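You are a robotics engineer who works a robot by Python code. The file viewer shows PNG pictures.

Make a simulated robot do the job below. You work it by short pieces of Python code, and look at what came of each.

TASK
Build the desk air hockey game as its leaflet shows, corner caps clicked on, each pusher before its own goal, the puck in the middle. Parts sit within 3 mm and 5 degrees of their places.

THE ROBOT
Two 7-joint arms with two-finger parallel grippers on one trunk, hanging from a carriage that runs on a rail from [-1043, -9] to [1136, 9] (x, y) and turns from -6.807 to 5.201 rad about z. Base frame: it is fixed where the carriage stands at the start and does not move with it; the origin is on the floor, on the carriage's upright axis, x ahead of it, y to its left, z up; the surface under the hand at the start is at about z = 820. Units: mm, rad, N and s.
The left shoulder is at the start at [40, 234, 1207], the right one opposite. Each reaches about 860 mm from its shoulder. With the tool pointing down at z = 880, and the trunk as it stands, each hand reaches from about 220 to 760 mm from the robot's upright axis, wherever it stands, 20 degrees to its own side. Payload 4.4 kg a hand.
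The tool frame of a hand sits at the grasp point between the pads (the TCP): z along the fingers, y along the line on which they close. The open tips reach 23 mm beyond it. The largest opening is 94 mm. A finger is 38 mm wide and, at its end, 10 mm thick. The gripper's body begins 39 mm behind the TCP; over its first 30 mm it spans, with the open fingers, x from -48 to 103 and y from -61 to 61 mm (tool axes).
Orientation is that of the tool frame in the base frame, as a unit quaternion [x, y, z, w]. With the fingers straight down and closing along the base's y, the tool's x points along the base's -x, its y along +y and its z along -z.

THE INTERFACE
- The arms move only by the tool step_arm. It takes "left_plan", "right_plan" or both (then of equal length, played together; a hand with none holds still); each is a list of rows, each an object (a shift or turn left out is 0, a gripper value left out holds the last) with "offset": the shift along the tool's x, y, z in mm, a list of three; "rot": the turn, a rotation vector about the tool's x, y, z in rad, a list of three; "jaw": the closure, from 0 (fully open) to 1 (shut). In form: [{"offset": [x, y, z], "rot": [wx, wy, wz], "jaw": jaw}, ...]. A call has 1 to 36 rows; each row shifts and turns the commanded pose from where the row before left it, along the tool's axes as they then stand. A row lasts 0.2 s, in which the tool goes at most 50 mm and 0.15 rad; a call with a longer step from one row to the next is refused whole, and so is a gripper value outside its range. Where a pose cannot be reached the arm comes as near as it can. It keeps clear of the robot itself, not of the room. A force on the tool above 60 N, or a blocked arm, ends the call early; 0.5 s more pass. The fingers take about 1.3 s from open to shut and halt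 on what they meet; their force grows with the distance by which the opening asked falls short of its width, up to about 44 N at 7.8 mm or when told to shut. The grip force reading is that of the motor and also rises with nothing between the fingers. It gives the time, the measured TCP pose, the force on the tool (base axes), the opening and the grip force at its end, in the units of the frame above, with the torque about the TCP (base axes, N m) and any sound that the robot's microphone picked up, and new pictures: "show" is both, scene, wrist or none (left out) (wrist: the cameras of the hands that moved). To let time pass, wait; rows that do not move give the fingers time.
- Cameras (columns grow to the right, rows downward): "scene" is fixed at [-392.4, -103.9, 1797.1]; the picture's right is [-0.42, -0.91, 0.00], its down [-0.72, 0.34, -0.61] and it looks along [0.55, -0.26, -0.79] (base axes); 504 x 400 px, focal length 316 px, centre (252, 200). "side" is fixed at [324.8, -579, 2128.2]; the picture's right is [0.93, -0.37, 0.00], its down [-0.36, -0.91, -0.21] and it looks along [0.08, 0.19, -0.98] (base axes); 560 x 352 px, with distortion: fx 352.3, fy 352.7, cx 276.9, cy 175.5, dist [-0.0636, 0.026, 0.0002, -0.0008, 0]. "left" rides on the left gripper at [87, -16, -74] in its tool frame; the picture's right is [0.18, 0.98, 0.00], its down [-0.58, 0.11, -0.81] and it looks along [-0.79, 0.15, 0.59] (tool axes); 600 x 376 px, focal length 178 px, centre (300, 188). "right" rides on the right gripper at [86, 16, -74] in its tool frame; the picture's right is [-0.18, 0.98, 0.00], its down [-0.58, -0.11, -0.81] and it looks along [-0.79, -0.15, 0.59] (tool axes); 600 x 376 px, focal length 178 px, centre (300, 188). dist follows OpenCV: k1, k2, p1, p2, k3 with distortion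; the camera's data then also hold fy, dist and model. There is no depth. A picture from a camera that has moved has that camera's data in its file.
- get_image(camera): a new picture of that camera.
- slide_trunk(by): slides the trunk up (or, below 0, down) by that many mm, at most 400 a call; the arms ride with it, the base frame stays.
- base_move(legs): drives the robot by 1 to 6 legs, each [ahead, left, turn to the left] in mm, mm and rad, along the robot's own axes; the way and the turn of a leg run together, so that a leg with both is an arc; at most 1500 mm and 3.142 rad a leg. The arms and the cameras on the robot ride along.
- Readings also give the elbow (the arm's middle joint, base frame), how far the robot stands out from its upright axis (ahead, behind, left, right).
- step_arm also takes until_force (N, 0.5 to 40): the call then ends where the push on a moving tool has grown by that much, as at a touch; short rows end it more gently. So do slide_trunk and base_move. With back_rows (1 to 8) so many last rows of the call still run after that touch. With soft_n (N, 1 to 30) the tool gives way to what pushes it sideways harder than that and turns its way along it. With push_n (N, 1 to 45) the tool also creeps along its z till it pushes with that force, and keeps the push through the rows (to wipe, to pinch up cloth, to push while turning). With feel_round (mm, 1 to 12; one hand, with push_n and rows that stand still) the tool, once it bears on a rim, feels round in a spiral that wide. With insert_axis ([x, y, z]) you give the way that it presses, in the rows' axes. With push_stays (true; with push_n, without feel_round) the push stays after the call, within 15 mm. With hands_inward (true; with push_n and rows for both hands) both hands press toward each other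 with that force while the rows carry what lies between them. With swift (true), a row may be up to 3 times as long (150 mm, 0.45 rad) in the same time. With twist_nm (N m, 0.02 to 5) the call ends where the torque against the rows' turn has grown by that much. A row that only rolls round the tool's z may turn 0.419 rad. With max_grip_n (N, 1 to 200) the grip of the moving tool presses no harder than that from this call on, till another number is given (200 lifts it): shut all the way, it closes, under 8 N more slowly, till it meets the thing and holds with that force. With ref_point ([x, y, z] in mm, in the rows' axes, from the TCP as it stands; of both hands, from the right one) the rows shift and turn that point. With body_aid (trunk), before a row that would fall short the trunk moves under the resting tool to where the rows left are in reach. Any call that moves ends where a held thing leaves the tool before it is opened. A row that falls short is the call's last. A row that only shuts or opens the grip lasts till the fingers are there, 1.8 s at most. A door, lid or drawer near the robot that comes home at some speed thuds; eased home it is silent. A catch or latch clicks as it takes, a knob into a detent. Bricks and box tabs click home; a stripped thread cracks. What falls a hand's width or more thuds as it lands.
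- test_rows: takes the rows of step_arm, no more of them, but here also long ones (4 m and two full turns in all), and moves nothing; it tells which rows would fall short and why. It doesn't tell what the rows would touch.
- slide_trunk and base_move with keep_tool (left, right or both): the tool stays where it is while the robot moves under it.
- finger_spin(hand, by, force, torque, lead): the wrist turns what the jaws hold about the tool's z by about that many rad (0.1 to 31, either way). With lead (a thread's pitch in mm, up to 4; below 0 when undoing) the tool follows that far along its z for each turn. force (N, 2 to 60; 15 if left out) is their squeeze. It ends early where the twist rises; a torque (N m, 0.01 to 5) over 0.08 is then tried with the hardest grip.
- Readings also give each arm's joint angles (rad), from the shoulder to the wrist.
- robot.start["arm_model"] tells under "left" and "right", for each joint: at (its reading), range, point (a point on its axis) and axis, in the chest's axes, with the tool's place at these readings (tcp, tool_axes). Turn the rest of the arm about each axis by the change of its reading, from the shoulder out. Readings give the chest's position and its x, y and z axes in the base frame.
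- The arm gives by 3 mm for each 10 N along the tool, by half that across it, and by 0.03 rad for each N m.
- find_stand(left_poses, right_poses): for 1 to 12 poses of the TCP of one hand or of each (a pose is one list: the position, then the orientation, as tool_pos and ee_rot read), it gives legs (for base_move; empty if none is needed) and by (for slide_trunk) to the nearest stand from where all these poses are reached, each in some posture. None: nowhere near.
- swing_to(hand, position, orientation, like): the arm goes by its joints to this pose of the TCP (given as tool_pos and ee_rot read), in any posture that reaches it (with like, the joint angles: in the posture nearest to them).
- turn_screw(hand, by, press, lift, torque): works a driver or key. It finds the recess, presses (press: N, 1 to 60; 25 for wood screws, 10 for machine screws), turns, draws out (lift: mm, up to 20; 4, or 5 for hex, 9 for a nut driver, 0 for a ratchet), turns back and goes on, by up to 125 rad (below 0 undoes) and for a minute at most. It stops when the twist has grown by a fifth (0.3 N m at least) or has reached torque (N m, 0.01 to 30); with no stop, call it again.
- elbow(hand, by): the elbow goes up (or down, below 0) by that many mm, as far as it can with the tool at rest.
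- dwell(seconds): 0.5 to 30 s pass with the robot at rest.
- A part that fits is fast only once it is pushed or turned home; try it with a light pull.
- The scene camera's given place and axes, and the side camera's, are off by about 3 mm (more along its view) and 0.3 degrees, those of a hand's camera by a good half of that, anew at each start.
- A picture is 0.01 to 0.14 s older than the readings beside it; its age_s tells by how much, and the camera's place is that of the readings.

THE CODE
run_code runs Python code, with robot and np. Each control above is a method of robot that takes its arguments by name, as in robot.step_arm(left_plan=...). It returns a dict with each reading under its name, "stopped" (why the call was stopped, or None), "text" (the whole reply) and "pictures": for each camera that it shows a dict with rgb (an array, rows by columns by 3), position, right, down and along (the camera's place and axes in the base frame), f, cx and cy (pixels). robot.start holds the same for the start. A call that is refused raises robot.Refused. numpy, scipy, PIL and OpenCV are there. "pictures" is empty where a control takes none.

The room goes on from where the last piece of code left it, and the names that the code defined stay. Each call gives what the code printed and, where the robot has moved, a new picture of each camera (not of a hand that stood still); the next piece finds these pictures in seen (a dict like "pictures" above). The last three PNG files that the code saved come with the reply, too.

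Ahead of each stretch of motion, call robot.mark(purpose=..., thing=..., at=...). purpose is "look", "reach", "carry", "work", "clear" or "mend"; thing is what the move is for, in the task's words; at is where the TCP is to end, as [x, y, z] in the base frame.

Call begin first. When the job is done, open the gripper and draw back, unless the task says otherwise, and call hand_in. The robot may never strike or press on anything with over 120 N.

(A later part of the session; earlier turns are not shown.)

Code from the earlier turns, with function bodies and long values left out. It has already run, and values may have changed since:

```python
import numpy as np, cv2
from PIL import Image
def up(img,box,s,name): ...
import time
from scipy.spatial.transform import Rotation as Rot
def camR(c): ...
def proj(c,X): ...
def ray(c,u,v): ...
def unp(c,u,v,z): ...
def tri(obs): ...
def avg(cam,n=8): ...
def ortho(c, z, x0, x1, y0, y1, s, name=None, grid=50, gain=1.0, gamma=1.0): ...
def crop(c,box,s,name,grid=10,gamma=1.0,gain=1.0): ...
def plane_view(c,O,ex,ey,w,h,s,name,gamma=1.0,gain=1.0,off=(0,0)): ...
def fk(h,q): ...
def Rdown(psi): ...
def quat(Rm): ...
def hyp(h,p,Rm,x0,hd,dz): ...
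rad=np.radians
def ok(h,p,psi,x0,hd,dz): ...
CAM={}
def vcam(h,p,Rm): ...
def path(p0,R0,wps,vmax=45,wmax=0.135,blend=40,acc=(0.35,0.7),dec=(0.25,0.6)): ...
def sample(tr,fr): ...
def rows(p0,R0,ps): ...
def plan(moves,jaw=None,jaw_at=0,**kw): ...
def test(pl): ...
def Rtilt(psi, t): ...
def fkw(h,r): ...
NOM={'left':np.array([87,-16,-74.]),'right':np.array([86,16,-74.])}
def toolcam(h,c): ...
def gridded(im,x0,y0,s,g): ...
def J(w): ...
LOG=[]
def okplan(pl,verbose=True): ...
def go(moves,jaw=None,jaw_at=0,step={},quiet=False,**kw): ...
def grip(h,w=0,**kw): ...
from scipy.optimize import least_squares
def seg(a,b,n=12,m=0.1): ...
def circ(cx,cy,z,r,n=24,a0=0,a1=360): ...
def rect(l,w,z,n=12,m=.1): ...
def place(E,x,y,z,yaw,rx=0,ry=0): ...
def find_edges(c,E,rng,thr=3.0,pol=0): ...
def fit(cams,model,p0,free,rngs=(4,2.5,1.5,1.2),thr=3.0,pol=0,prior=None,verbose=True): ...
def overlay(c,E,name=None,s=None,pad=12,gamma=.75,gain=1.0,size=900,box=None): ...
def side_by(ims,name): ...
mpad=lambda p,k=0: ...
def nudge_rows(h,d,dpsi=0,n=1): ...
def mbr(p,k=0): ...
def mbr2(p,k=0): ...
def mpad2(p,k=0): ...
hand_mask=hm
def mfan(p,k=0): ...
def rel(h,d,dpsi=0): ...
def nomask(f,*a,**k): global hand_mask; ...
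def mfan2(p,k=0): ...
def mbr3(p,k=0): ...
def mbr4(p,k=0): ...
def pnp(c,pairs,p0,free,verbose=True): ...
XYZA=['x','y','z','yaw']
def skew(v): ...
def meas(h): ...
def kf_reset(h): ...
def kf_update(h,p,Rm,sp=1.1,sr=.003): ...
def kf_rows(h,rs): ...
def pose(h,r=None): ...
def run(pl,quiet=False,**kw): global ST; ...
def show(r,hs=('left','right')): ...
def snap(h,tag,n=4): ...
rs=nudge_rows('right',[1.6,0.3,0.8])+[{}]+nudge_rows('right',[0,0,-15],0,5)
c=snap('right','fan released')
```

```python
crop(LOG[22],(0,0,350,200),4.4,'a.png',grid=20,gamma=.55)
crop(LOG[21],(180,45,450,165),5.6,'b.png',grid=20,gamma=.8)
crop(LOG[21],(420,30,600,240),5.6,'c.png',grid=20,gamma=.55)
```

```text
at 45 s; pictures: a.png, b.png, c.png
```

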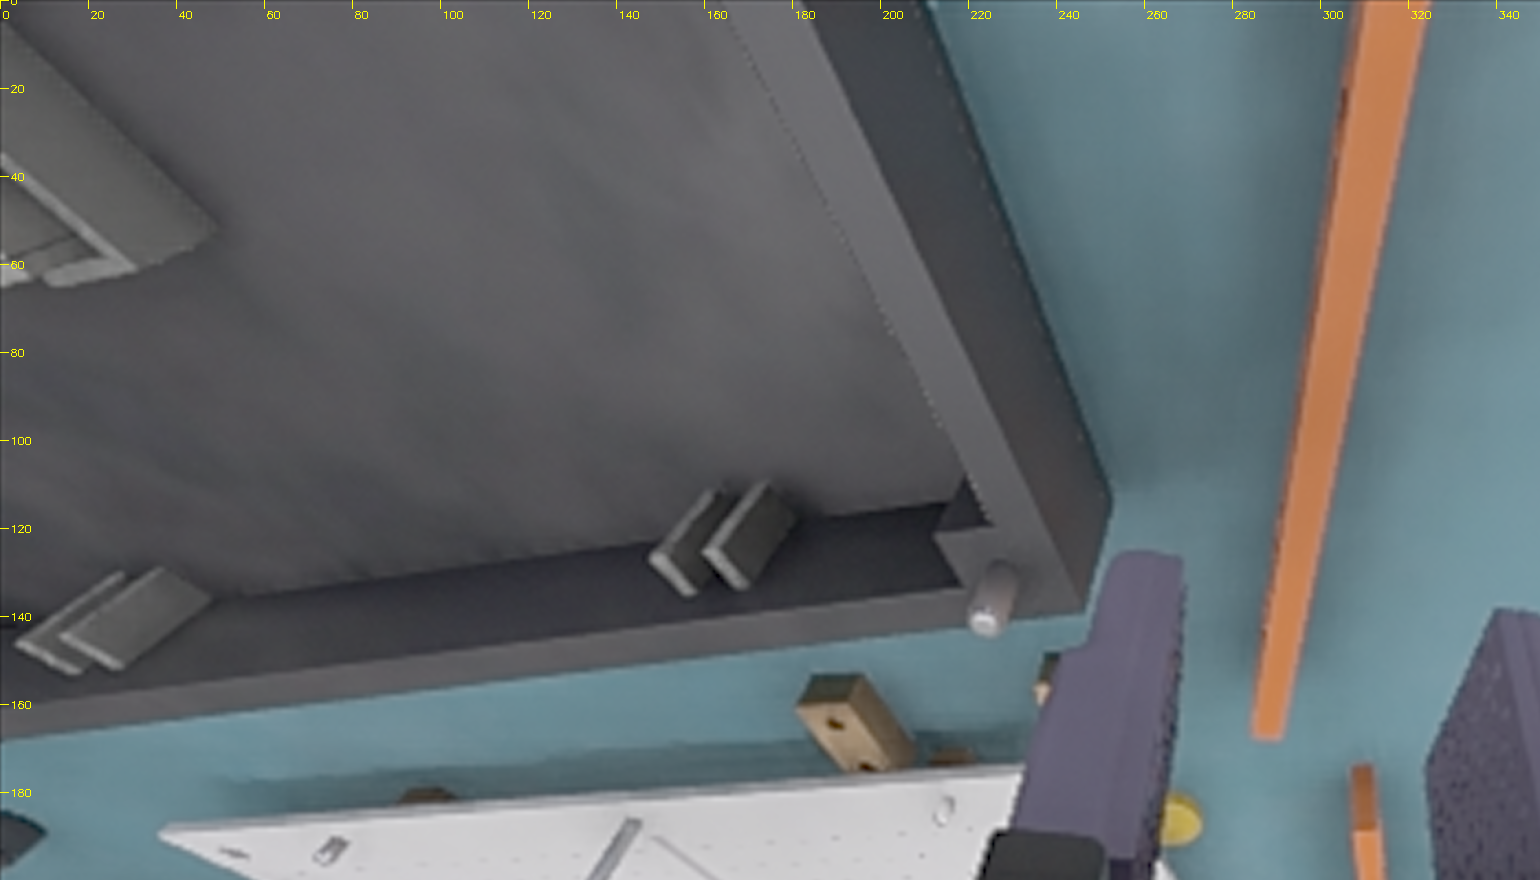

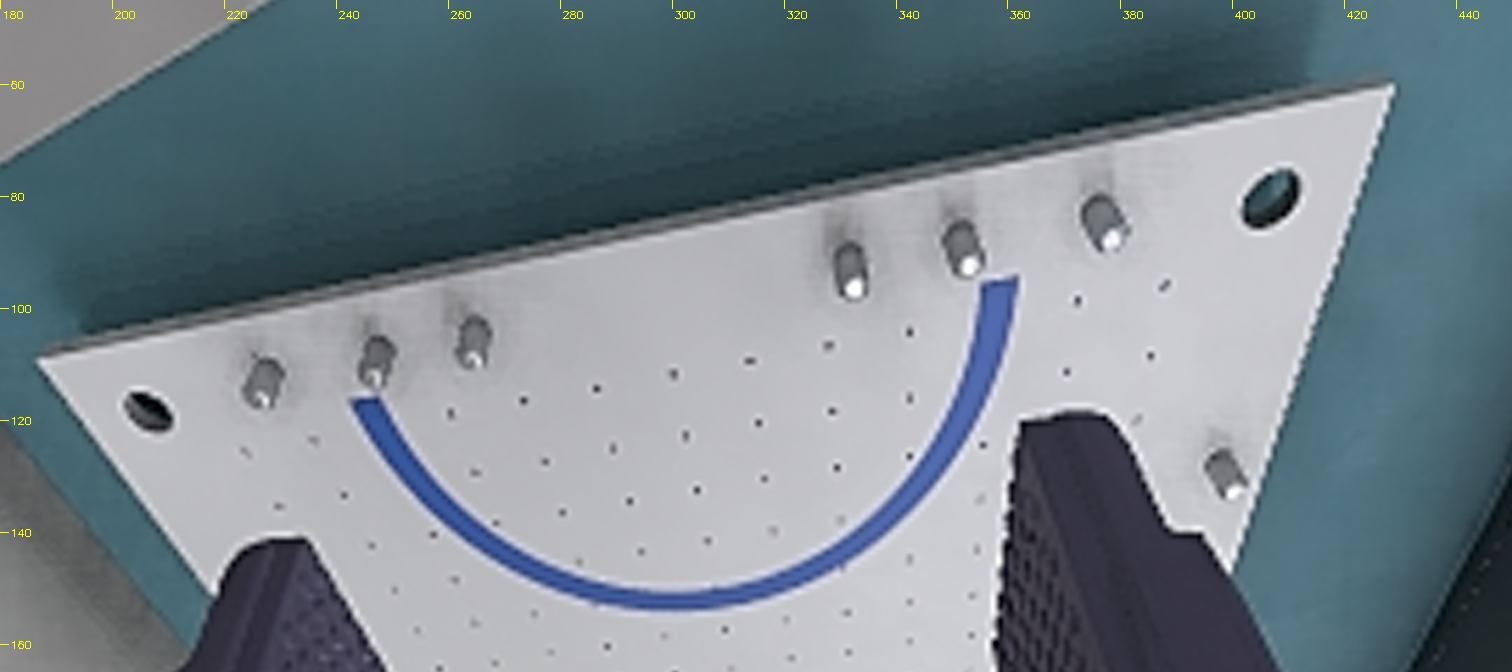

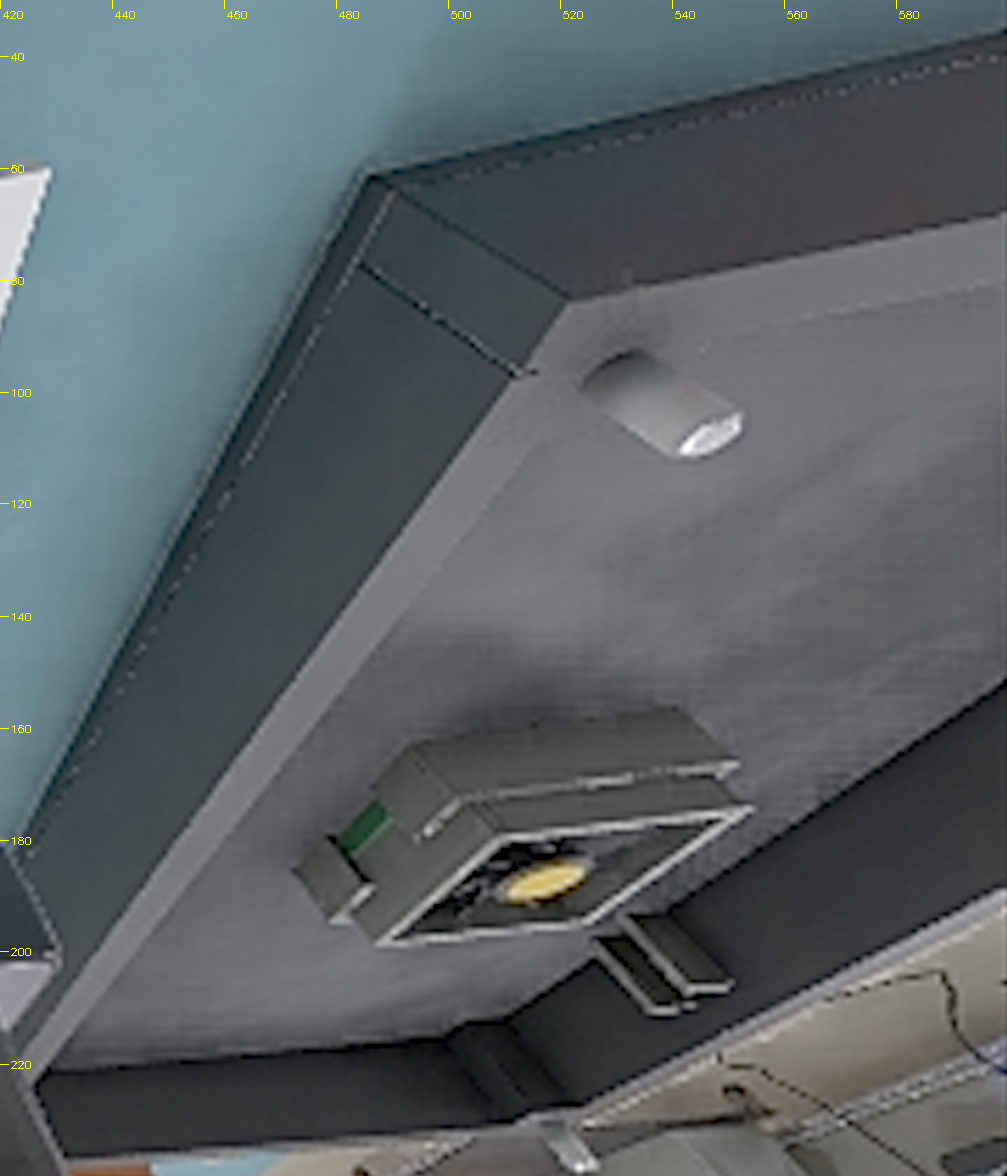

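```python
def camadj(c,d):
    # d: shift (3, base) and turn (3, base, about the camera)
    A=camR(c)@Rot.from_rotvec(d[3:]).as_matrix().T;o=dict(c)
    o.update(position=np.asarray(c['position'])+d[:3],right=A[0],down=A[1],along=A[2]);return o
def PT(T,v): 
    return place(np.array([list(v)+[1,0,0]],float),T['x'],T['y'],T['z'],T['yaw'])[0,:3]
T0=dict(x=387.7,y=-225.3,z=820,yaw=2.6,L=400,W=250,H=56,t=10,zf=13,px=185,py=110,zp=76,a=100,g=12,ft=3,fd=14,zt=45,zb=34.5)
def fin(T,sx,k,sy,end,top=True):
    return (sx*T['a']+k*(T['g']+T['ft'])/2, sy*(T['W']/2-T['t']-(T['fd'] if end else 0)), T['zt'] if top else T['zf'])
OB=[(22,lambda T:(T['L']/2,-T['W']/2,T['H']),(246.5,139)),(22,lambda T:(T['L']/2,-T['W']/2,0),(253,113.5)),(22,lambda T:(T['px'],-T['py'],T['zp']),(223.5,141.3)),
(22,lambda T:fin(T,1,-1,-1,1),(149,126.3)),(22,lambda T:fin(T,1,-1,-1,0),(156.5,134.8)),(22,lambda T:fin(T,1,1,-1,1),(161,124.8)),(22,lambda T:fin(T,1,1,-1,0),(168.8,133.3)),(22,lambda T:fin(T,1,1,-1,1,False),(174,109.8)),
(22,lambda T:fin(T,-1,-1,-1,1),(4.5,146)),(22,lambda T:fin(T,-1,-1,-1,0),(17,152.3)),(22,lambda T:fin(T,-1,1,-1,1),(14.5,144.5)),(22,lambda T:fin(T,-1,1,-1,0),(27,151.3)),
(22,lambda T:(32,-32,T['zb']),(31,61)),(22,lambda T:(32,-32,T['zf']),(50,52)),
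(21,lambda T:(-T['L']/2,-T['W']/2,T['H']),(521.5,83.5)),(21,lambda T:(-T['L']/2,-T['W']/2,0),(485.5,60.5)),(21,lambda T:(-T['px'],-T['py'],T['zp']),(547,107.5)),(21,lambda T:(-T['px'],-T['py'],T['H']),(530,97.5)),(21,lambda T:(T['px'],T['py'],T['zp']),(524,238)),
(21,lambda T:(-32,-32,T['zb']),(502,172.3)),(21,lambda T:(-32,32,T['zb']),(552,166)),
(1,lambda T:(T['px'],-T['py'],T['zp']),(359,184.6)),(1,lambda T:(T['px'],T['py'],T['zp']),(456,172.3)),
(1,lambda T:(-30.5,-30.5,T['zb']),(407.4,83.6)),(1,lambda T:(-30.5,30.5,T['zb']),(449.8,73.9)),(1,lambda T:(30.5,-30.5,T['zb']),(399.9,116.9)),(1,lambda T:(30.5,30.5,T['zb']),(435,110)),
(0,lambda T:(T['px'],-T['py'],T['zp']),(113.3,66.8)),(0,lambda T:(T['px'],T['py'],T['zp']),(267.5,89.5)),(0,lambda T:(T['L']/2,T['W']/2,T['H']),(277.7,93.5)),
(13,lambda T:(-32,32,T['zb']),(239.6,122.3)),(13,lambda T:(32,32,T['zb']),(345.5,103.3)),(13,lambda T:(-32,-32,T['zb']),(271.5,185)),(13,lambda T:(32,-32,T['zb']),(344.5,176)),(13,lambda T:(T['px'],-T['py'],T['zp']),(516.5,240)),
]
ids=sorted({o[0] for o in OB});fr=[k for k in T0 if k not in('z','ft')]
def resT(x):
    T=dict(T0);T.update(zip(fr,x));d=x[len(fr):].reshape(-1,6);cs={i:camadj(LOG[i],d[k]*[1,1,1,.001,.001,.001]) for k,i in enumerate(ids)}
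    o=[(proj(cs[i],PT(T,f(T)))-uv)/.5 for i,f,uv in OB]
    return np.r_[np.concatenate(o),(d/[1.5,1.5,1.5,3,3,3]).ravel(),(T['t']-10)/2]
s=least_squares(resT,np.r_[[T0[k] for k in fr],np.zeros(6*len(ids))],loss='soft_l1')
T1=dict(T0);T1.update(zip(fr,s.x));print({k:round(float(v),1) for k,v in T1.items()});print(ids,s.x[len(fr):].reshape(-1,6).round(1));print((s.fun[:2*len(OB)]*.5).reshape(-1,2).round(1).tolist())
```

```text
{'x': 387.4, 'y': -227.2, 'z': 820.0, 'yaw': 2.5, 'L': 397.4, 'W': 249.9, 'H': 53.2, 't': 13.0, 'zf': 11.8, 'px': 184.2, 'py': 109.7, 'zp': 72.8, 'a': 99.8, 'g': 12.5, 'ft': 3.0, 'fd': 11.2, 'zt': 43.2, 'zb': 32.7}
[0, 1, 13, 21, 22] [[ 0.   0.5 -2.6  1.9  0.6  1. ]
 [-0.   0.3 -0.7 -0.7  0.3  0.5]
 [-0.5 -1.4 -2.3  0.3 -2.8 -3.3]
 [-0.3 -0.6  0.7  0.7 -2.5  0.4]
 [ 0.9  1.  -2.7  1.1 -1.8 -0.7]]
[[-0.2, 0.1], [0.4, -0.4], [-0.0, -0.3], [-0.0, 0.3], [0.2, 0.0], [0.5, 0.2], [-0.1, 0.0], [-0.8, -0.1], [-0.1, -0.3], [0.0, 0.1], [0.1, -0.1], [-0.1, -0.1], [-0.2, -0.2], [0.3, 0.4], [0.4, 0.2], [-0.8, -0.0], [0.0, 0.0], [-0.4, -1.4], [-0.2, -0.1], [0.7, 0.3], [0.1, 0.4], [0.0, 0.4], [0.0, -0.1], [0.5, -0.0], [-0.8, 0.6], [0.1, -0.7], [-0.0, -0.5], [0.3, -0.0], [-0.1, -0.4], [-0.1, 0.2], [-0.1, 0.3], [0.0, -0.1], [0.5, -0.5], [-0.1, -0.4], [-0.2, 1.0]]
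at 45 s; pictures: none, as the robot has not moved
```

```python
def boxE(lo,hi,n=(6,6,4),which='tbv',m=.12):
    (x0,y0,z0),(x1,y1,z1)=lo,hi;E=[]
    for z,k in((z1,'t'),(z0,'b')):
        if k in which:
            if n[0]:E+=[seg([x0,y,z],[x1,y,z],n[0],m) for y in(y0,y1)]
            if n[1]:E+=[seg([x,y0,z],[x,y1,z],n[1],m) for x in(x0,x1)]
    if 'v' in which and n[2]: E+=[seg([x,y,z0],[x,y,z1],n[2],.2) for x in(x0,x1) for y in(y0,y1)]
    return np.vstack(E)
def pinE(x,y,z0,z1,r,camloc,n=6):
    d=np.array([x-camloc[0],y-camloc[1]]);D=np.linalg.norm(d);d/=D;q=np.array([-d[1],d[0]]);k=min(r/D,.99);E=[]
    for s in(1,-1):
        o=np.array([x,y])+r*(s*q*np.sqrt(1-k*k)-d*k);E.append(seg([*o,z0],[*o,z1],n,.15))
    return np.vstack(E)
def local(T,p):
    M=Rot.from_euler('xyz',[T.get('rx',0),T.get('ry',0),T['yaw']],degrees=True).as_matrix();return (np.asarray(p,float)-[T['x'],T['y'],T['z']])@M
def world(T,E): return place(E,T['x'],T['y'],T['z'],T['yaw'],T.get('rx',0),T.get('ry',0))
def visible(cpos,X,groups):
    v=np.ones(len(X),bool)
    for T,boxes in groups:
        o=local(T,cpos);Xl=local(T,X);d=Xl-o;d[abs(d)<1e-9]=1e-9;Ln=np.linalg.norm(d,axis=1)
        for lo,hi in boxes:
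            lo,hi=np.minimum(lo,hi)+.05,np.maximum(lo,hi)-.05
            a=(lo-o)/d;b=(hi-o)/d;t0=np.minimum(a,b).max(1);t1=np.maximum(a,b).min(1)
            v&=~((t0<t1)&(t1>0)&(t0<1-.15/Ln))
    return v
def tray_boxes(T,fan=True):
    l,w,t,H=T['L']/2,T['W']/2,T['t'],T['H'];B=[([-l,-w,0],[l,w,T['zf']])]
    for s in(1,-1):
        B+=[([-l,s*w,0],[l,s*(w-t),H]),([s*l,-w,0],[s*(l-t),w,H]),([s*29,-32,0],[s*32,32,T['zb']])]
        for q in(1,-1):
            B+=[([s*l,q*w,0],[s*(l-T['cb']),q*(w-T['cb']),H]),([s*11,q*29,0],[s*32,q*32,T['zb']]),([s*T['px']-3,q*T['py']-3,0],[s*T['px']+3,q*T['py']+3,T['zp']])]
            for k in(1,-1): B.append(([s*T['a']+k*T['g']/2,q*(w-t),0],[s*T['a']+k*(T['g']/2+T['ft']),q*(w-t-T['fd']),T['zt']]))
    if fan:B.append(([-29,-29,0],[29,29,T['zf']+35.5]))
    return B
def tray_edges(T,cpos,inner=True):
    l,w,t,H=T['L']/2,T['W']/2,T['t'],T['H'];cb=T['cb'];cl=local(T,cpos)
    E=[boxE([-l,-w,0],[l,w,H],(50,32,8),'tv',.02)]
    if inner:
      for s in(1,-1):
        for z in(H,T['zf']):
            E+=[seg([-l+cb,s*(w-t),z],[l-cb,s*(w-t),z],40,.02),seg([s*(l-t),-w+cb,z],[s*(l-t),w-cb,z],26,.02)]
        E+=[seg([s*32,-32,T['zb']],[s*32,32,T['zb']],10),seg([s*32,-32,T['zf']],[s*32,32,T['zf']],10)]
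        for q in(1,-1):
            E+=[seg([s*32,q*32,T['zf']],[s*32,q*32,T['zb']],5),seg([s*11,q*32,T['zb']],[s*32,q*32,T['zb']],5),seg([s*11,q*32,T['zf']],[s*32,q*32,T['zf']],5),
                seg([s*(l-cb),q*(w-cb),H],[s*(l-t),q*(w-cb),H],4),seg([s*(l-cb),q*(w-cb),H],[s*(l-cb),q*(w-t),H],4)]
            for k in(1,-1): E.append(boxE([s*T['a']+k*T['g']/2,q*(w-t),T['zf']],[s*T['a']+k*(T['g']/2+T['ft']),q*(w-t-T['fd']),T['zt']],(1,4,5),'tv',.3))
    for s in(1,-1):
        for q in(1,-1): E.append(pinE(s*T['px'],q*T['py'],H+4,T['zp']-1,T['pr'],cl,8))
    return world(T,np.vstack(E))
def ba(ids,T,free,edges,groups,rngs=(1.5,1.0,.8),thr=2.0,d0=None,mount=None,sp=.7,sr=2.0,extra=None,verbose=True):
    T=dict(T);n=len(ids);d=np.zeros((n,6)) if d0 is None else d0.copy();mt=np.zeros((2,6)) if mount is None else mount.copy();SC=np.array([1,1,1,.001,.001,.001])
    def cam(k,d,mt):
        c=LOG[ids[k]];m=mt[0 if c['hand']=='left' else 1];Rm=c['tR']
        return camadj(c,(d[k]+np.r_[Rm@m[:3],Rm@m[3:]])*SC)
    for rg in rngs:
        ob=[]
        for k in range(n):
            c=cam(k,d,mt);E=edges(T,c['position'],ids[k]);m,nr,ok=find_edges(c,E,rg,thr);ok&=visible(c['position'],E[:,:3],groups(T,ids[k]));ob.append((m,nr,ok,c['position']))
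        nf=len(free)
        def one(k,Tq,dd,mm,E=None):
            m,nr,ok,cp=ob[k];E=edges(Tq,cp,ids[k]) if E is None else E
            return ((proj(cam(k,dd,mm),E[ok,:3])-m[ok])*nr[ok]).sum(1)/.35
        for it in range(4):
            Es=[edges(T,ob[k][3],ids[k]) for k in range(n)];r0=[one(k,T,d,mt,Es[k]) for k in range(n)];Js=[]
            for k in range(n):
                Jk=np.zeros((len(r0[k]),nf+6*n+12))
                for j,f in enumerate(free):
                    Tq=dict(T);Tq[f]+=.01;Jk[:,j]=(one(k,Tq,d,mt)-r0[k])/.01
                for j in range(6):
                    dd=d.copy();dd[k,j]+=.01;Jk[:,nf+6*k+j]=(one(k,T,dd,mt,Es[k])-r0[k])/.01
                hi=0 if LOG[ids[k]]['hand']=='left' else 1;Rm=LOG[ids[k]]['tR']
                Jk[:,nf+6*n+6*hi:nf+6*n+6*hi+3]=Jk[:,nf+6*k:nf+6*k+3]@Rm;Jk[:,nf+6*n+6*hi+3:nf+6*n+6*hi+6]=Jk[:,nf+6*k+3:nf+6*k+6]@Rm
                Js.append(Jk)
            Jm=np.vstack(Js);r=np.concatenate(r0);wt=.3/(1+r**2)
            Pw=np.r_[np.full(nf,1e-3),np.tile(1/np.array([sp]*3+[sr]*3)**2,n),np.tile(1/np.array([1.7]*3+[3.]*3)**2,2)]
            x=np.r_[np.zeros(nf),d.ravel(),mt.ravel()];Hh=Jm.T@(Jm*wt[:,None])+np.diag(Pw);dx=-np.linalg.solve(Hh,Jm.T@(wt*r)+Pw*x)
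            for j,f in enumerate(free):T[f]+=dx[j]
            d+=dx[nf:nf+6*n].reshape(n,6);mt+=dx[nf+6*n:].reshape(2,6)
    if verbose:
        sd=np.sqrt(np.diag(np.linalg.inv(Hh)))
        print({k:round(float(v),2) for k,v in T.items()});print('sd',dict(zip(free,sd[:nf].round(2).tolist())))
        for k in range(n):print(ids[k],LOG[ids[k]]['hand'],d[k].round(1),'n',len(r0[k]),'med %.2f'%(np.median(abs(r0[k]))*.35 if len(r0[k]) else 0),'reading-cam',(LOG[ids[k]]['tp']-(LOG[ids[k]]['position']-LOG[ids[k]]['tR']@NOM[LOG[ids[k]]['hand']])).round(1))
        print('mount',mt.round(2),sd[-12:].round(1))
    return T,d,mt,[cam(k,d,mt) for k in range(n)],ob
T2=dict(T1,cb=26,pr=4,t=12,fd=12,L=399,H=53.5,z=821.5,g=12.5)
def ov_tray(c,T,size=760):
    E=tray_edges(T,c['position']);E=E[visible(c['position'],E[:,:3],[(T,tray_boxes(T))])];E=E[hand_mask(c,proj(c,E[:,:3]))]
    return overlay(c,E,size=size,gamma=.6)
dpt=s.x[len(fr):].reshape(-1,6)*[1,1,1,.001,.001,.001]
T2['z']=820
Image.fromarray(ov_tray(camadj(LOG[22],dpt[4]),T2,1400)).save('a.png')
Image.fromarray(ov_tray(camadj(LOG[13],dpt[2]),T2,1600)).save('b.png')
```

```text
at 45 s; pictures: a.png, b.png
```

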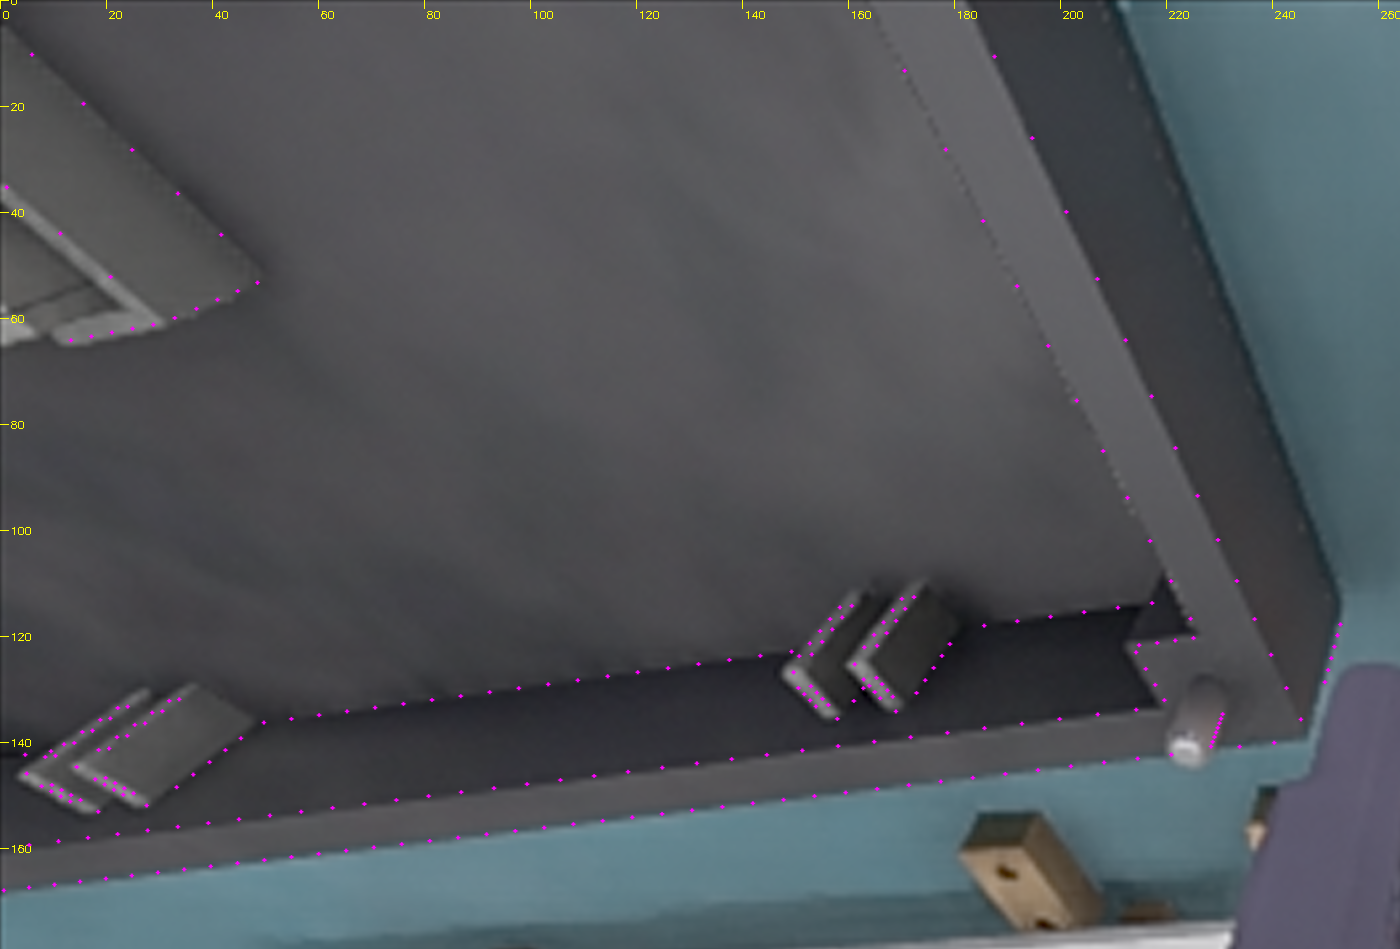

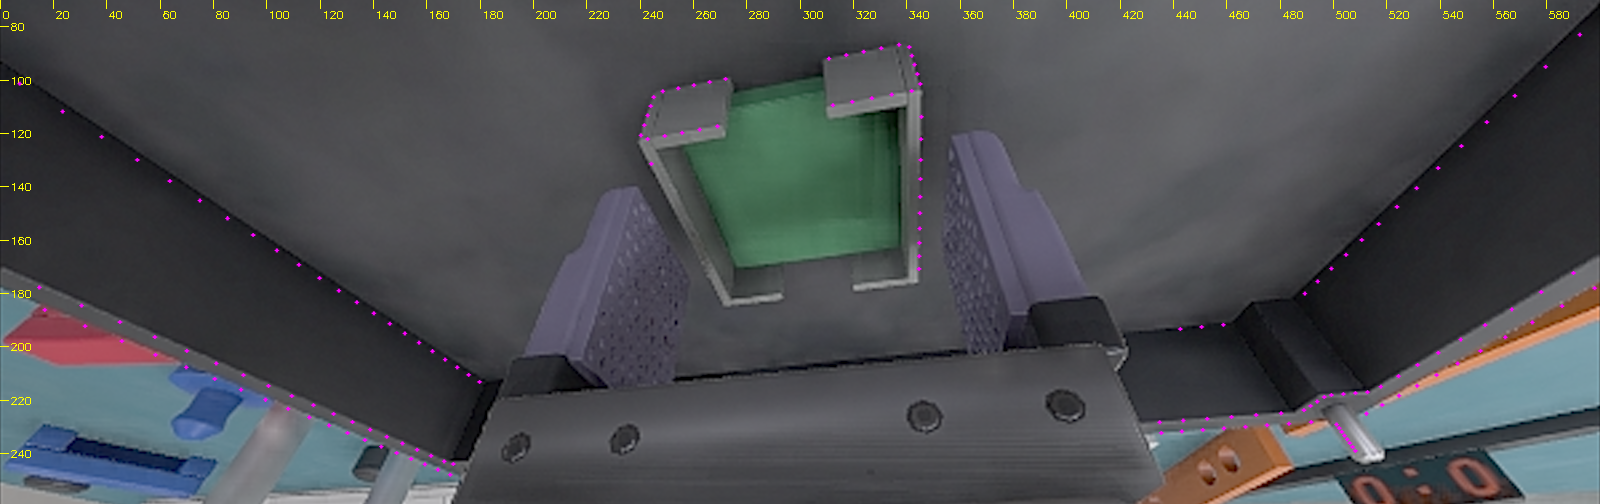

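```python
ids=[0,1,4,5,13,14,21,22,6,8]
mt0=np.array([[0,0,2.5,0,0,0],[0,0,1.2,0,0,0.]])
tg=lambda T,i:[(T,tray_boxes(T,i>19))]
def te(T,cp,i): 
    return tray_edges(T,cp)
t=time.time()
T3,d3,MT,cs,ob=ba(ids,dict(T2,L=398,t=12.3),['x','y','yaw','L','W','H','t','zf','zb'],te,tg,rngs=(3,2.2,1.5),mount=mt0)
T3,d3,MT,cs,ob=ba(ids,T3,['x','y','yaw','L','W','H','t','zf','zb','px','py','pr','a','g','ft','fd','zt','cb'],te,tg,rngs=(1.2,.8),mount=MT,d0=d3)
print(time.time()-t)
Image.fromarray(ov_tray(cs[1],T3,1000)).save('a.png');Image.fromarray(ov_tray(cs[3],T3,1000)).save('b.png');Image.fromarray(ov_tray(cs[7],T3,1400)).save('c.png')
```

```text
{'x': 387.21, 'y': -227.35, 'z': 820.0, 'yaw': 2.67, 'L': 397.44, 'W': 248.59, 'H': 54.69, 't': 11.45, 'zf': 11.46, 'px': 184.19, 'py': 109.74, 'zp': 72.83, 'a': 99.83, 'g': 12.5, 'ft': 3.0, 'fd': 12.0, 'zt': 43.17, 'zb': 33.68, 'cb': 26.0, 'pr': 4.0}
sd {'x': 0.41, 'y': 0.4, 'yaw': 0.09, 'L': 0.23, 'W': 0.24, 'H': 0.12, 't': 0.07, 'zf': 0.13, 'zb': 0.21}
0 left [ 0.4  0.2 -0.5  1.1 -0.2  0.6] n 188 med 0.17 reading-cam [ 1.4  1.7 -2.8]
1 right [-0.5 -0.6 -0.5 -1.9  0.2  0.2] n 435 med 0.21 reading-cam [ 0.6 -0.5 -1.2]
4 right [ 0.2  0.5 -0.2  2.1 -0.2  1.3] n 174 med 0.13 reading-cam [-1.5 -0.6 -0.5]
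5 right [-0.2 -0.3  0.4 -1.1 -0.7 -1.3] n 136 med 0.19 reading-cam [-1.5 -1.6  0.2]
13 right [-0.6  0.2 -0.4 -0.4  1.   0.2] n 193 med 0.16 reading-cam [-0.4 -0.9 -0.9]
14 right [ 0.3  0.1  0.3  0.4 -0.8  0.3] n 157 med 0.14 reading-cam [-1.7  0.4 -0.4]
21 right [ 0.2  0.5  0.5  1.5 -1.5 -0.8] n 319 med 0.17 reading-cam [ 0.1 -0.4  1.9]
22 left [-0.2  0.4 -0.   1.6 -0.5  0.1] n 254 med 0.18 reading-cam [ 2.2  1.7 -1.2]
6 right [ 0.7 -0.  -0.2  0.5 -0.1  1.3] n 144 med 0.22 reading-cam [-0.6 -0.2 -0. ]
8 right [-0.3 -1.  -0.   0.1 -0.1 -0.5] n 194 med 0.12 reading-cam [-0.2 -2.3  0. ]
mount [[-0.38 -0.66  3.32 -2.79  3.19 -1.55]
 [-0.88  0.21  0.37 -1.39  0.82 -1.61]] [0.8 0.7 0.7 1.8 2.  1.9 0.5 0.5 0.3 0.8 0.9 1.5]
{'x': 387.17, 'y': -227.32, 'z': 820.0, 'yaw': 2.67, 'L': 397.68, 'W': 248.59, 'H': 56.83, 't': 11.53, 'zf': 13.61, 'px': 184.32, 'py': 109.77, 'zp': 72.83, 'a': 99.54, 'g': 11.33, 'ft': 3.76, 'fd': 11.64, 'zt': 44.83, 'zb': 35.88, 'cb': 26.57, 'pr': 3.98}
sd {'x': 0.42, 'y': 0.42, 'yaw': 0.09, 'L': 0.51, 'W': 0.39, 'H': 1.28, 't': 0.07, 'zf': 1.29, 'zb': 1.28, 'px': 0.26, 'py': 0.22, 'pr': 0.08, 'a': 0.17, 'g': 0.15, 'ft': 0.11, 'fd': 0.11, 'zt': 1.29, 'cb': 0.15}
0 left [ 0.3  0.3 -0.4  1.1 -0.3  0.8] n 187 med 0.13 reading-cam [ 1.4  1.7 -2.8]
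1 right [-0.4 -0.8 -0.5 -1.5  0.6  0.7] n 432 med 0.14 reading-cam [ 0.6 -0.5 -1.2]
4 right [ 0.3  0.4 -0.3  1.8  0.1  1.2] n 166 med 0.10 reading-cam [-1.5 -0.6 -0.5]
5 right [-0.3 -0.3  0.5 -1.1 -0.8 -1.3] n 136 med 0.08 reading-cam [-1.5 -1.6  0.2]
13 right [-0.4  0.2 -0.3 -0.4  1.2  0.1] n 188 med 0.15 reading-cam [-0.4 -0.9 -0.9]
14 right [ 0.1  0.2  0.3 -0.  -1.   0.5] n 167 med 0.15 reading-cam [-1.7  0.4 -0.4]
21 right [ 0.2  0.6  0.6  1.5 -1.2 -0.9] n 310 med 0.14 reading-cam [ 0.1 -0.4  1.9]
22 left [-0.3  0.3  0.1  1.5 -0.3 -0.1] n 240 med 0.13 reading-cam [ 2.2  1.7 -1.2]
6 right [ 0.6  0.1 -0.1  0.5 -0.1  1.3] n 145 med 0.17 reading-cam [-0.6 -0.2 -0. ]
8 right [-0.2 -1.1  0.1  0.1  0.  -0.8] n 184 med 0.11 reading-cam [-0.2 -2.3  0. ]
mount [[-0.36 -0.55  1.7  -2.19  2.81 -1.49]
 [-0.82  0.06 -1.7  -1.51  0.87 -1.85]] [0.8 0.7 1.3 1.8 2.  1.9 0.5 0.5 1.3 0.9 0.9 1.5]
5.324619293212891
at 45 s; pictures: a.png, b.png, c.png
```

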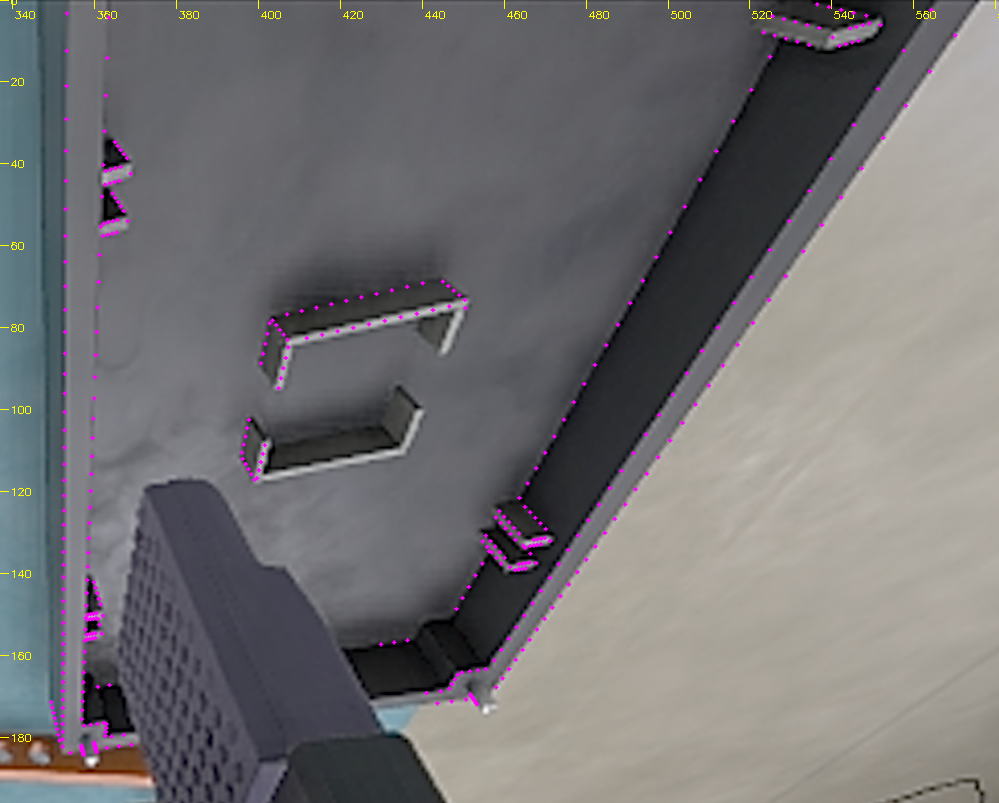

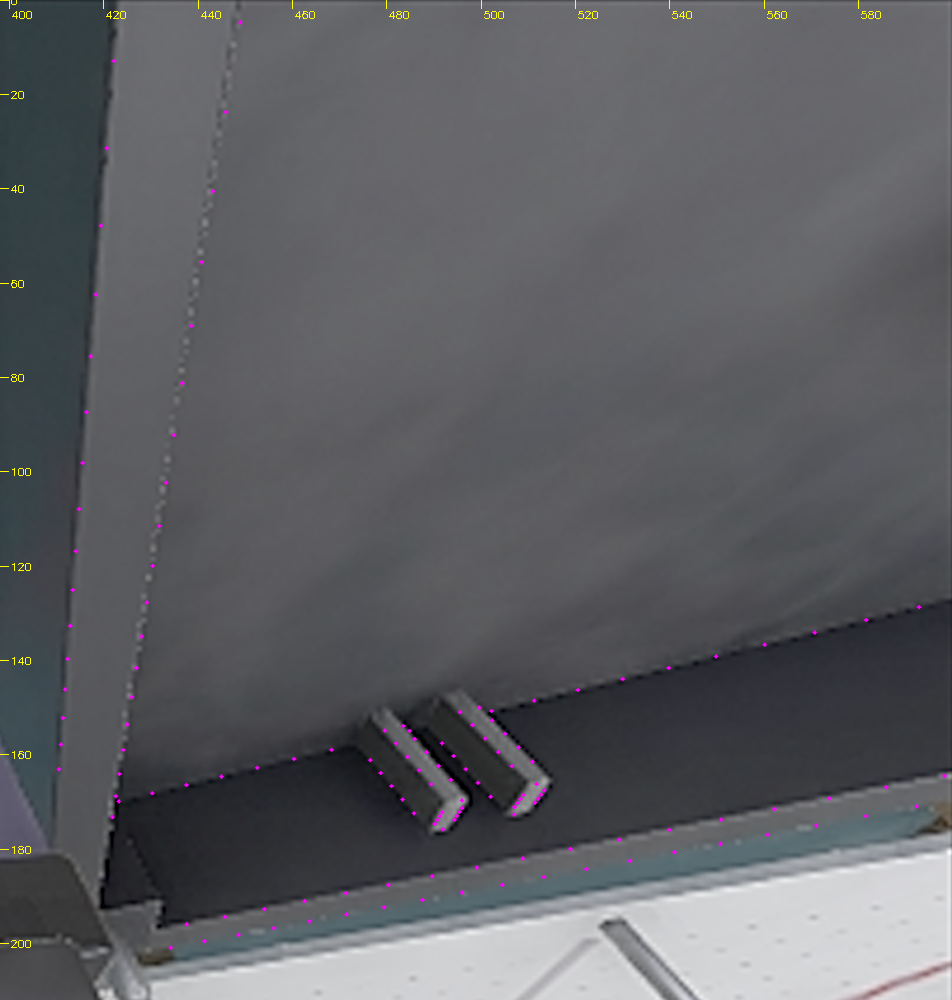

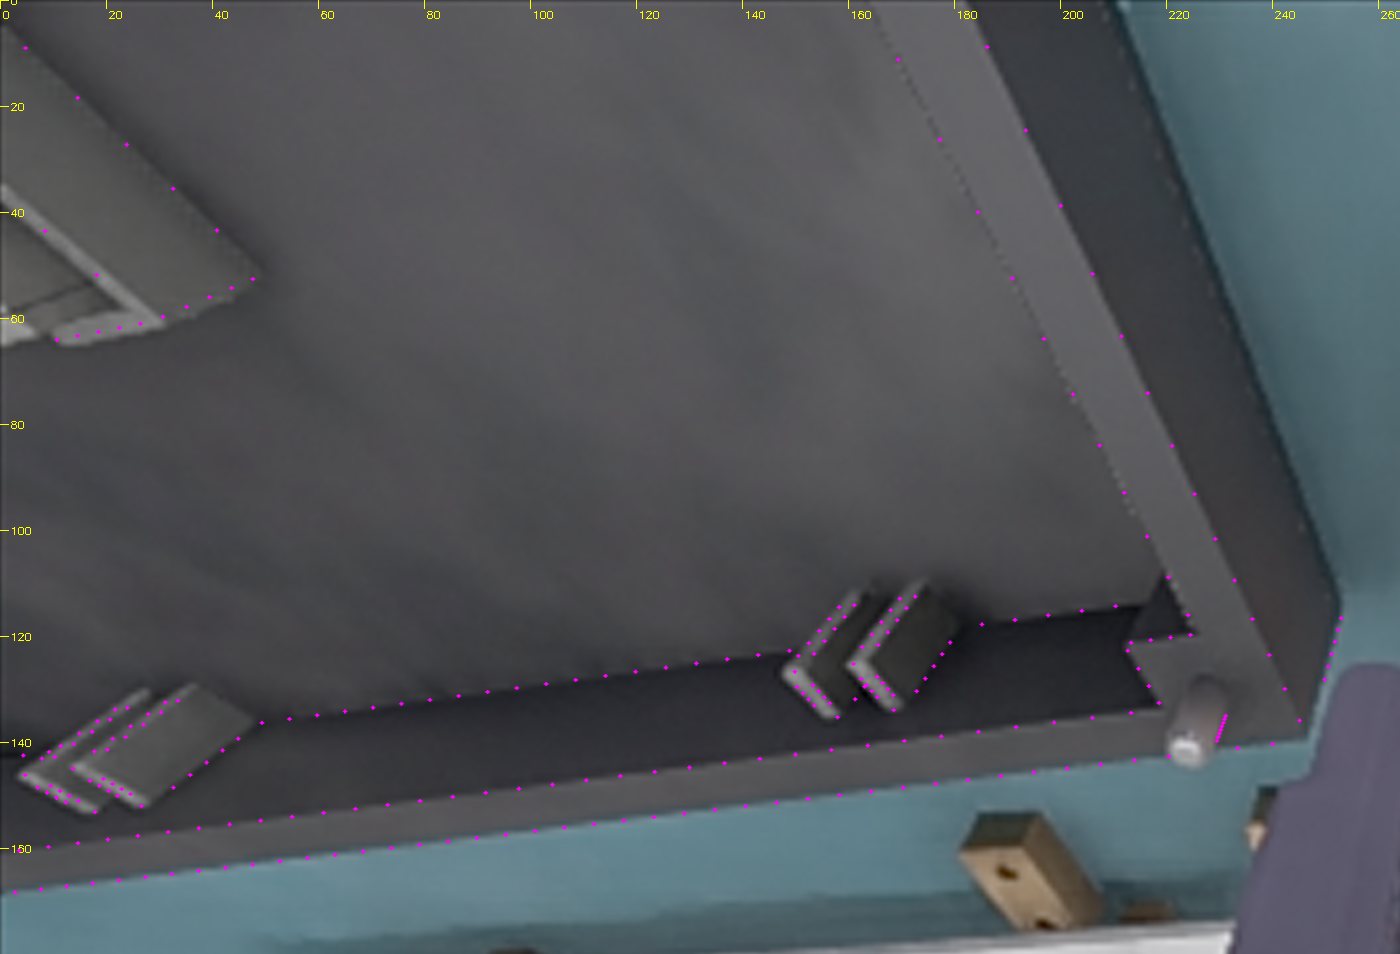

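```python
dz=T3['H']-55
T4=dict(T3,H=55,zf=T3['zf']-dz,zb=T3['zb']-dz,zt=T3['zt']-dz,zp=74);M4=MT.copy();M4[:,2]+=dz
TR,d4,MT,cs,ob=ba(ids,T4,['x','y','yaw','L','W','t','zf','zb','px','py','a','g','ft','fd','zt','cb'],te,tg,rngs=(.8,.8),mount=M4,d0=d3,sp=.5,sr=1.3)
CS=dict(zip(ids,cs))
for h in('left','right'):
    v=np.array([c['tR'].T@(c['position']-c['tp']) for c in LOG if c['hand']==h]);print(h,v.mean(0).round(2),v.std(0).round(2),len(v))
az=np.arctan2(.1834,.9831);el=np.arcsin(.5921)
for h,sg in(('left',-1),('right',1)):
    al=np.array([-np.cos(el)*np.cos(az),-sg*np.cos(el)*np.sin(az),np.sin(el)]);ri=np.array([-sg*np.sin(az),np.cos(az),0]);Rc=np.array([ri,np.cross(al,ri),al])
    print(h,np.mean([Rot.from_matrix((camR(c)@c['tR']).T@Rc).as_rotvec() for c in LOG if c['hand']==h],0).round(4))
    CAM[h]=(NOM[h],Rc)
def mrib(p,k=0,holes=None):
    E=[boxE([-p['t']/2,-p['l']/2,-p['h']],[p['t']/2,p['l']/2,0],(4,30,6),'tv',.05)]
    return place(np.vstack(E),p['x'],p['y'],p['z'],p['yaw'])
RA=dict(x=654,y=-309,z=863,yaw=-15.9,l=224,t=10,h=43)
side_by([overlay(CS[0],mrib(RA),size=900),overlay(CS[22],mrib(RA),size=700)],'a.png')
```

```text
{'x': 387.09, 'y': -227.27, 'z': 820.0, 'yaw': 2.69, 'L': 398.16, 'W': 248.94, 'H': 55.0, 't': 11.54, 'zf': 11.73, 'px': 184.55, 'py': 109.94, 'zp': 74.0, 'a': 99.63, 'g': 11.34, 'ft': 3.78, 'fd': 11.64, 'zt': 42.97, 'zb': 34.16, 'cb': 26.61, 'pr': 3.98}
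sd {'x': 0.32, 'y': 0.32, 'yaw': 0.07, 'L': 0.42, 'W': 0.33, 't': 0.07, 'zf': 0.09, 'zb': 0.17, 'px': 0.21, 'py': 0.2, 'a': 0.14, 'g': 0.15, 'ft': 0.11, 'fd': 0.11, 'zt': 0.11, 'cb': 0.15}
0 left [ 0.4  0.3 -0.2  0.8 -0.5  0.8] n 185 med 0.13 reading-cam [ 1.4  1.7 -2.8]
1 right [-0.4 -0.6 -0.4 -1.3  0.8  0.6] n 432 med 0.15 reading-cam [ 0.6 -0.5 -1.2]
4 right [ 0.2  0.4 -0.2  1.4  0.1  1.1] n 167 med 0.11 reading-cam [-1.5 -0.6 -0.5]
5 right [-0.3 -0.4  0.5 -1.1 -0.5 -1.1] n 138 med 0.09 reading-cam [-1.5 -1.6  0.2]
13 right [-0.2  0.2 -0.4 -0.1  1.1  0.1] n 187 med 0.16 reading-cam [-0.4 -0.9 -0.9]
14 right [ 0.   0.1  0.2 -0.2 -0.7  0.2] n 162 med 0.16 reading-cam [-1.7  0.4 -0.4]
21 right [ 0.1  0.4  0.6  1.5 -1.1 -0.7] n 309 med 0.14 reading-cam [ 0.1 -0.4  1.9]
22 left [-0.2  0.4 -0.   1.   0.  -0.4] n 246 med 0.14 reading-cam [ 2.2  1.7 -1.2]
6 right [ 0.5  0.2 -0.2  0.4  0.   1. ] n 145 med 0.17 reading-cam [-0.6 -0.2 -0. ]
8 right [ 0.1 -0.9 -0.1 -0.1 -0.  -0.7] n 186 med 0.10 reading-cam [-0.2 -2.3  0. ]
mount [[-0.06 -0.39  3.18 -2.69  2.69 -2.03]
 [-0.71 -0.3  -0.09 -1.46  0.8  -2.39]] [0.7 0.6 0.6 1.6 1.8 1.6 0.4 0.4 0.3 0.6 0.7 1.2]
left [ 86.13 -17.68 -75.52] [1.64 0.06 0.97] 3
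right [ 87.01  16.4  -74.12] [0.74 0.81 0.83] 20
left [ 0.0014 -0.001   0.0002]
right [ 0.0005 -0.0008  0.0007]
at 45 s; pictures: a.png
```

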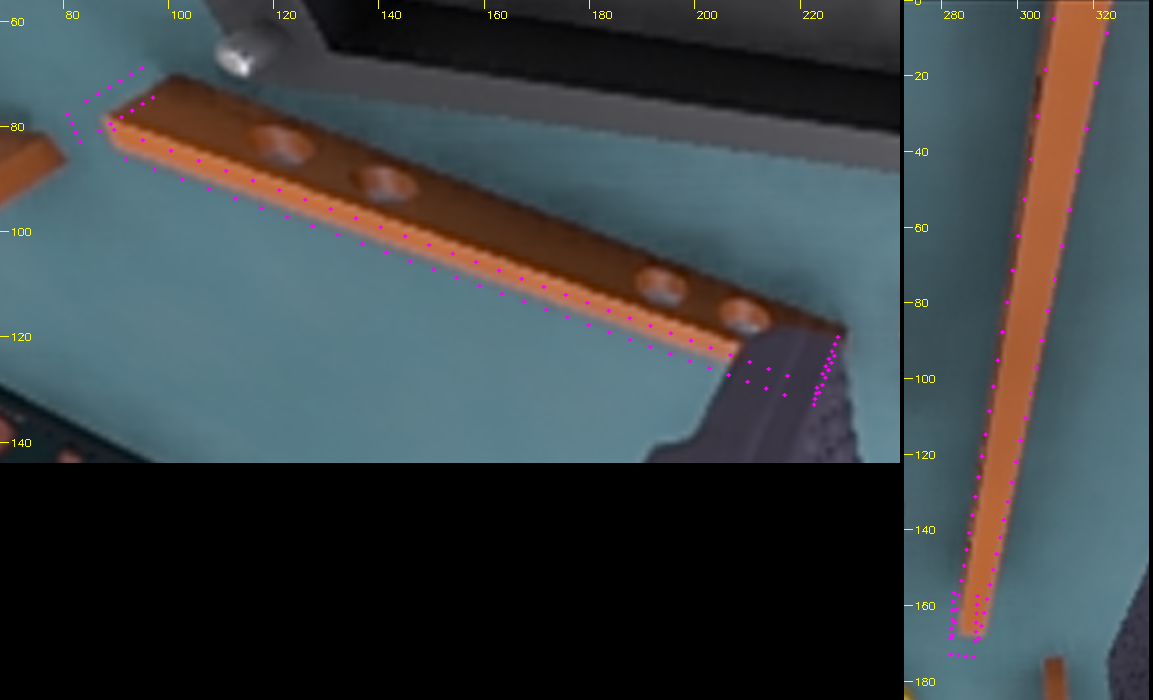

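```python
def pnpm(obs,p0,free,verbose=True,prior=None):
    def res(x):
        q=dict(p0);q.update(zip(free,x));o=[proj(c,world(q,np.array([list(f(q) if callable(f) else f)+[1,0,0]],float))[0,:3])-uv for c,f,uv in obs]
        if prior:o.append(np.array([(q[n]-v)/s*.5 for n,(v,s) in prior.items()]))
        return np.concatenate(o)
    s=least_squares(res,[p0[f] for f in free]);q=dict(p0);q.update(zip(free,s.x))
    if verbose:print('pnp',{k:round(float(v),2) for k,v in q.items()},'res',s.fun.round(1))
    return q
def fitv(cams,edges,boxes,p0,free,others=(),rngs=(1.5,1.0,.8),thr=2.5,prior=None,verbose=True,mask=True):
    """edges(p,camera place in the part's frame,k)->edges in the part's frame; boxes(p)->what hides them"""
    if isinstance(cams,dict):cams=[cams]
    p=dict(p0)
    for rg in rngs:
        ob=[]
        for k,c in enumerate(cams):
            cl=local(p,c['position']);E=world(p,edges(p,cl,k));m,nr,ok=(find_edges(c,E,rg,thr) if mask else nomask(find_edges,c,E,rg,thr))
            ok&=visible(c['position'],E[:,:3],[(p,boxes(p))]+list(others));ob.append((m,nr,ok,cl))
        def res(x):
            q=dict(p);q.update(zip(free,x));o=[]
            for k,c in enumerate(cams):
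                m,nr,ok,cl=ob[k];o.append(((proj(c,world(q,edges(q,cl,k))[ok,:3])-m[ok])*nr[ok]).sum(1))
            if prior:o.append(np.array([(q[n]-v)/s*.3 for n,(v,s) in prior.items()]))
            return np.concatenate(o)
        s=least_squares(res,[p[f] for f in free],loss='cauchy',f_scale=max(.3,rg/5));p.update(zip(free,s.x))
    if verbose:print({k:round(float(v),2) for k,v in p.items()},'n',[int(o[2].sum()) for o in ob],'med %.2f'%np.median(abs(s.fun)))
    return p
def ovv(c,edges,boxes,p,k=0,others=(),mask=True,**kw):
    E=world(p,edges(p,local(p,c['position']),k));E=E[visible(c['position'],E[:,:3],[(p,boxes(p))]+list(others))]
    if mask:E=E[hand_mask(c,proj(c,E[:,:3]))]
    return overlay(c,E,**kw)
ribE=lambda p,cl,k:boxE([-p['t']/2,-p['l']/2,-p['h']],[p['t']/2,p['l']/2,0],(4,30,6),'tv',.1)
ribB=lambda p:[([-p['t']/2,-p['l']/2,-p['h']],[p['t']/2,p['l']/2,0])]
RA=pnpm([(CS[0],lambda p:(-p['t']/2,-p['l']/2,0),(87.3,78)),(CS[0],lambda p:(p['t']/2,-p['l']/2,0),(89,82.7)),(CS[0],lambda p:(-p['t']/2,-p['l']/2,-p['h']),(101.5,69.8)),(CS[0],lambda p:(-p['t']/2,p['l']/2,-p['h']),(229,118.3)),
 (CS[22],lambda p:(-p['t']/2,-p['l']/2,0),(284.5,168)),(CS[22],lambda p:(p['t']/2,-p['l']/2,0),(291.7,168))],RA,XYZA+['l','t','h'])
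RA=fitv([CS[0],CS[22]],ribE,ribB,RA,XYZA+['t'],rngs=(3,2,1.2,.8))
side_by([ovv(CS[0],ribE,ribB,RA),ovv(CS[22],ribE,ribB,RA)],'a.png')
```

```text
pnp {'x': 657.14, 'y': -307.79, 'z': 853.94, 'yaw': -15.38, 'l': 223.83, 't': 9.17, 'h': 36.01} res [-0.1 -0.   0.5  0.4 -0.3 -0.5 -0.   0.   0.6 -0.3 -0.6  0.4]
{'x': 656.46, 'y': -305.78, 'z': 855.55, 'yaw': -15.07, 'l': 223.83, 't': 10.29, 'h': 36.01} n [64, 60] med 0.12
at 45 s; pictures: a.png
```

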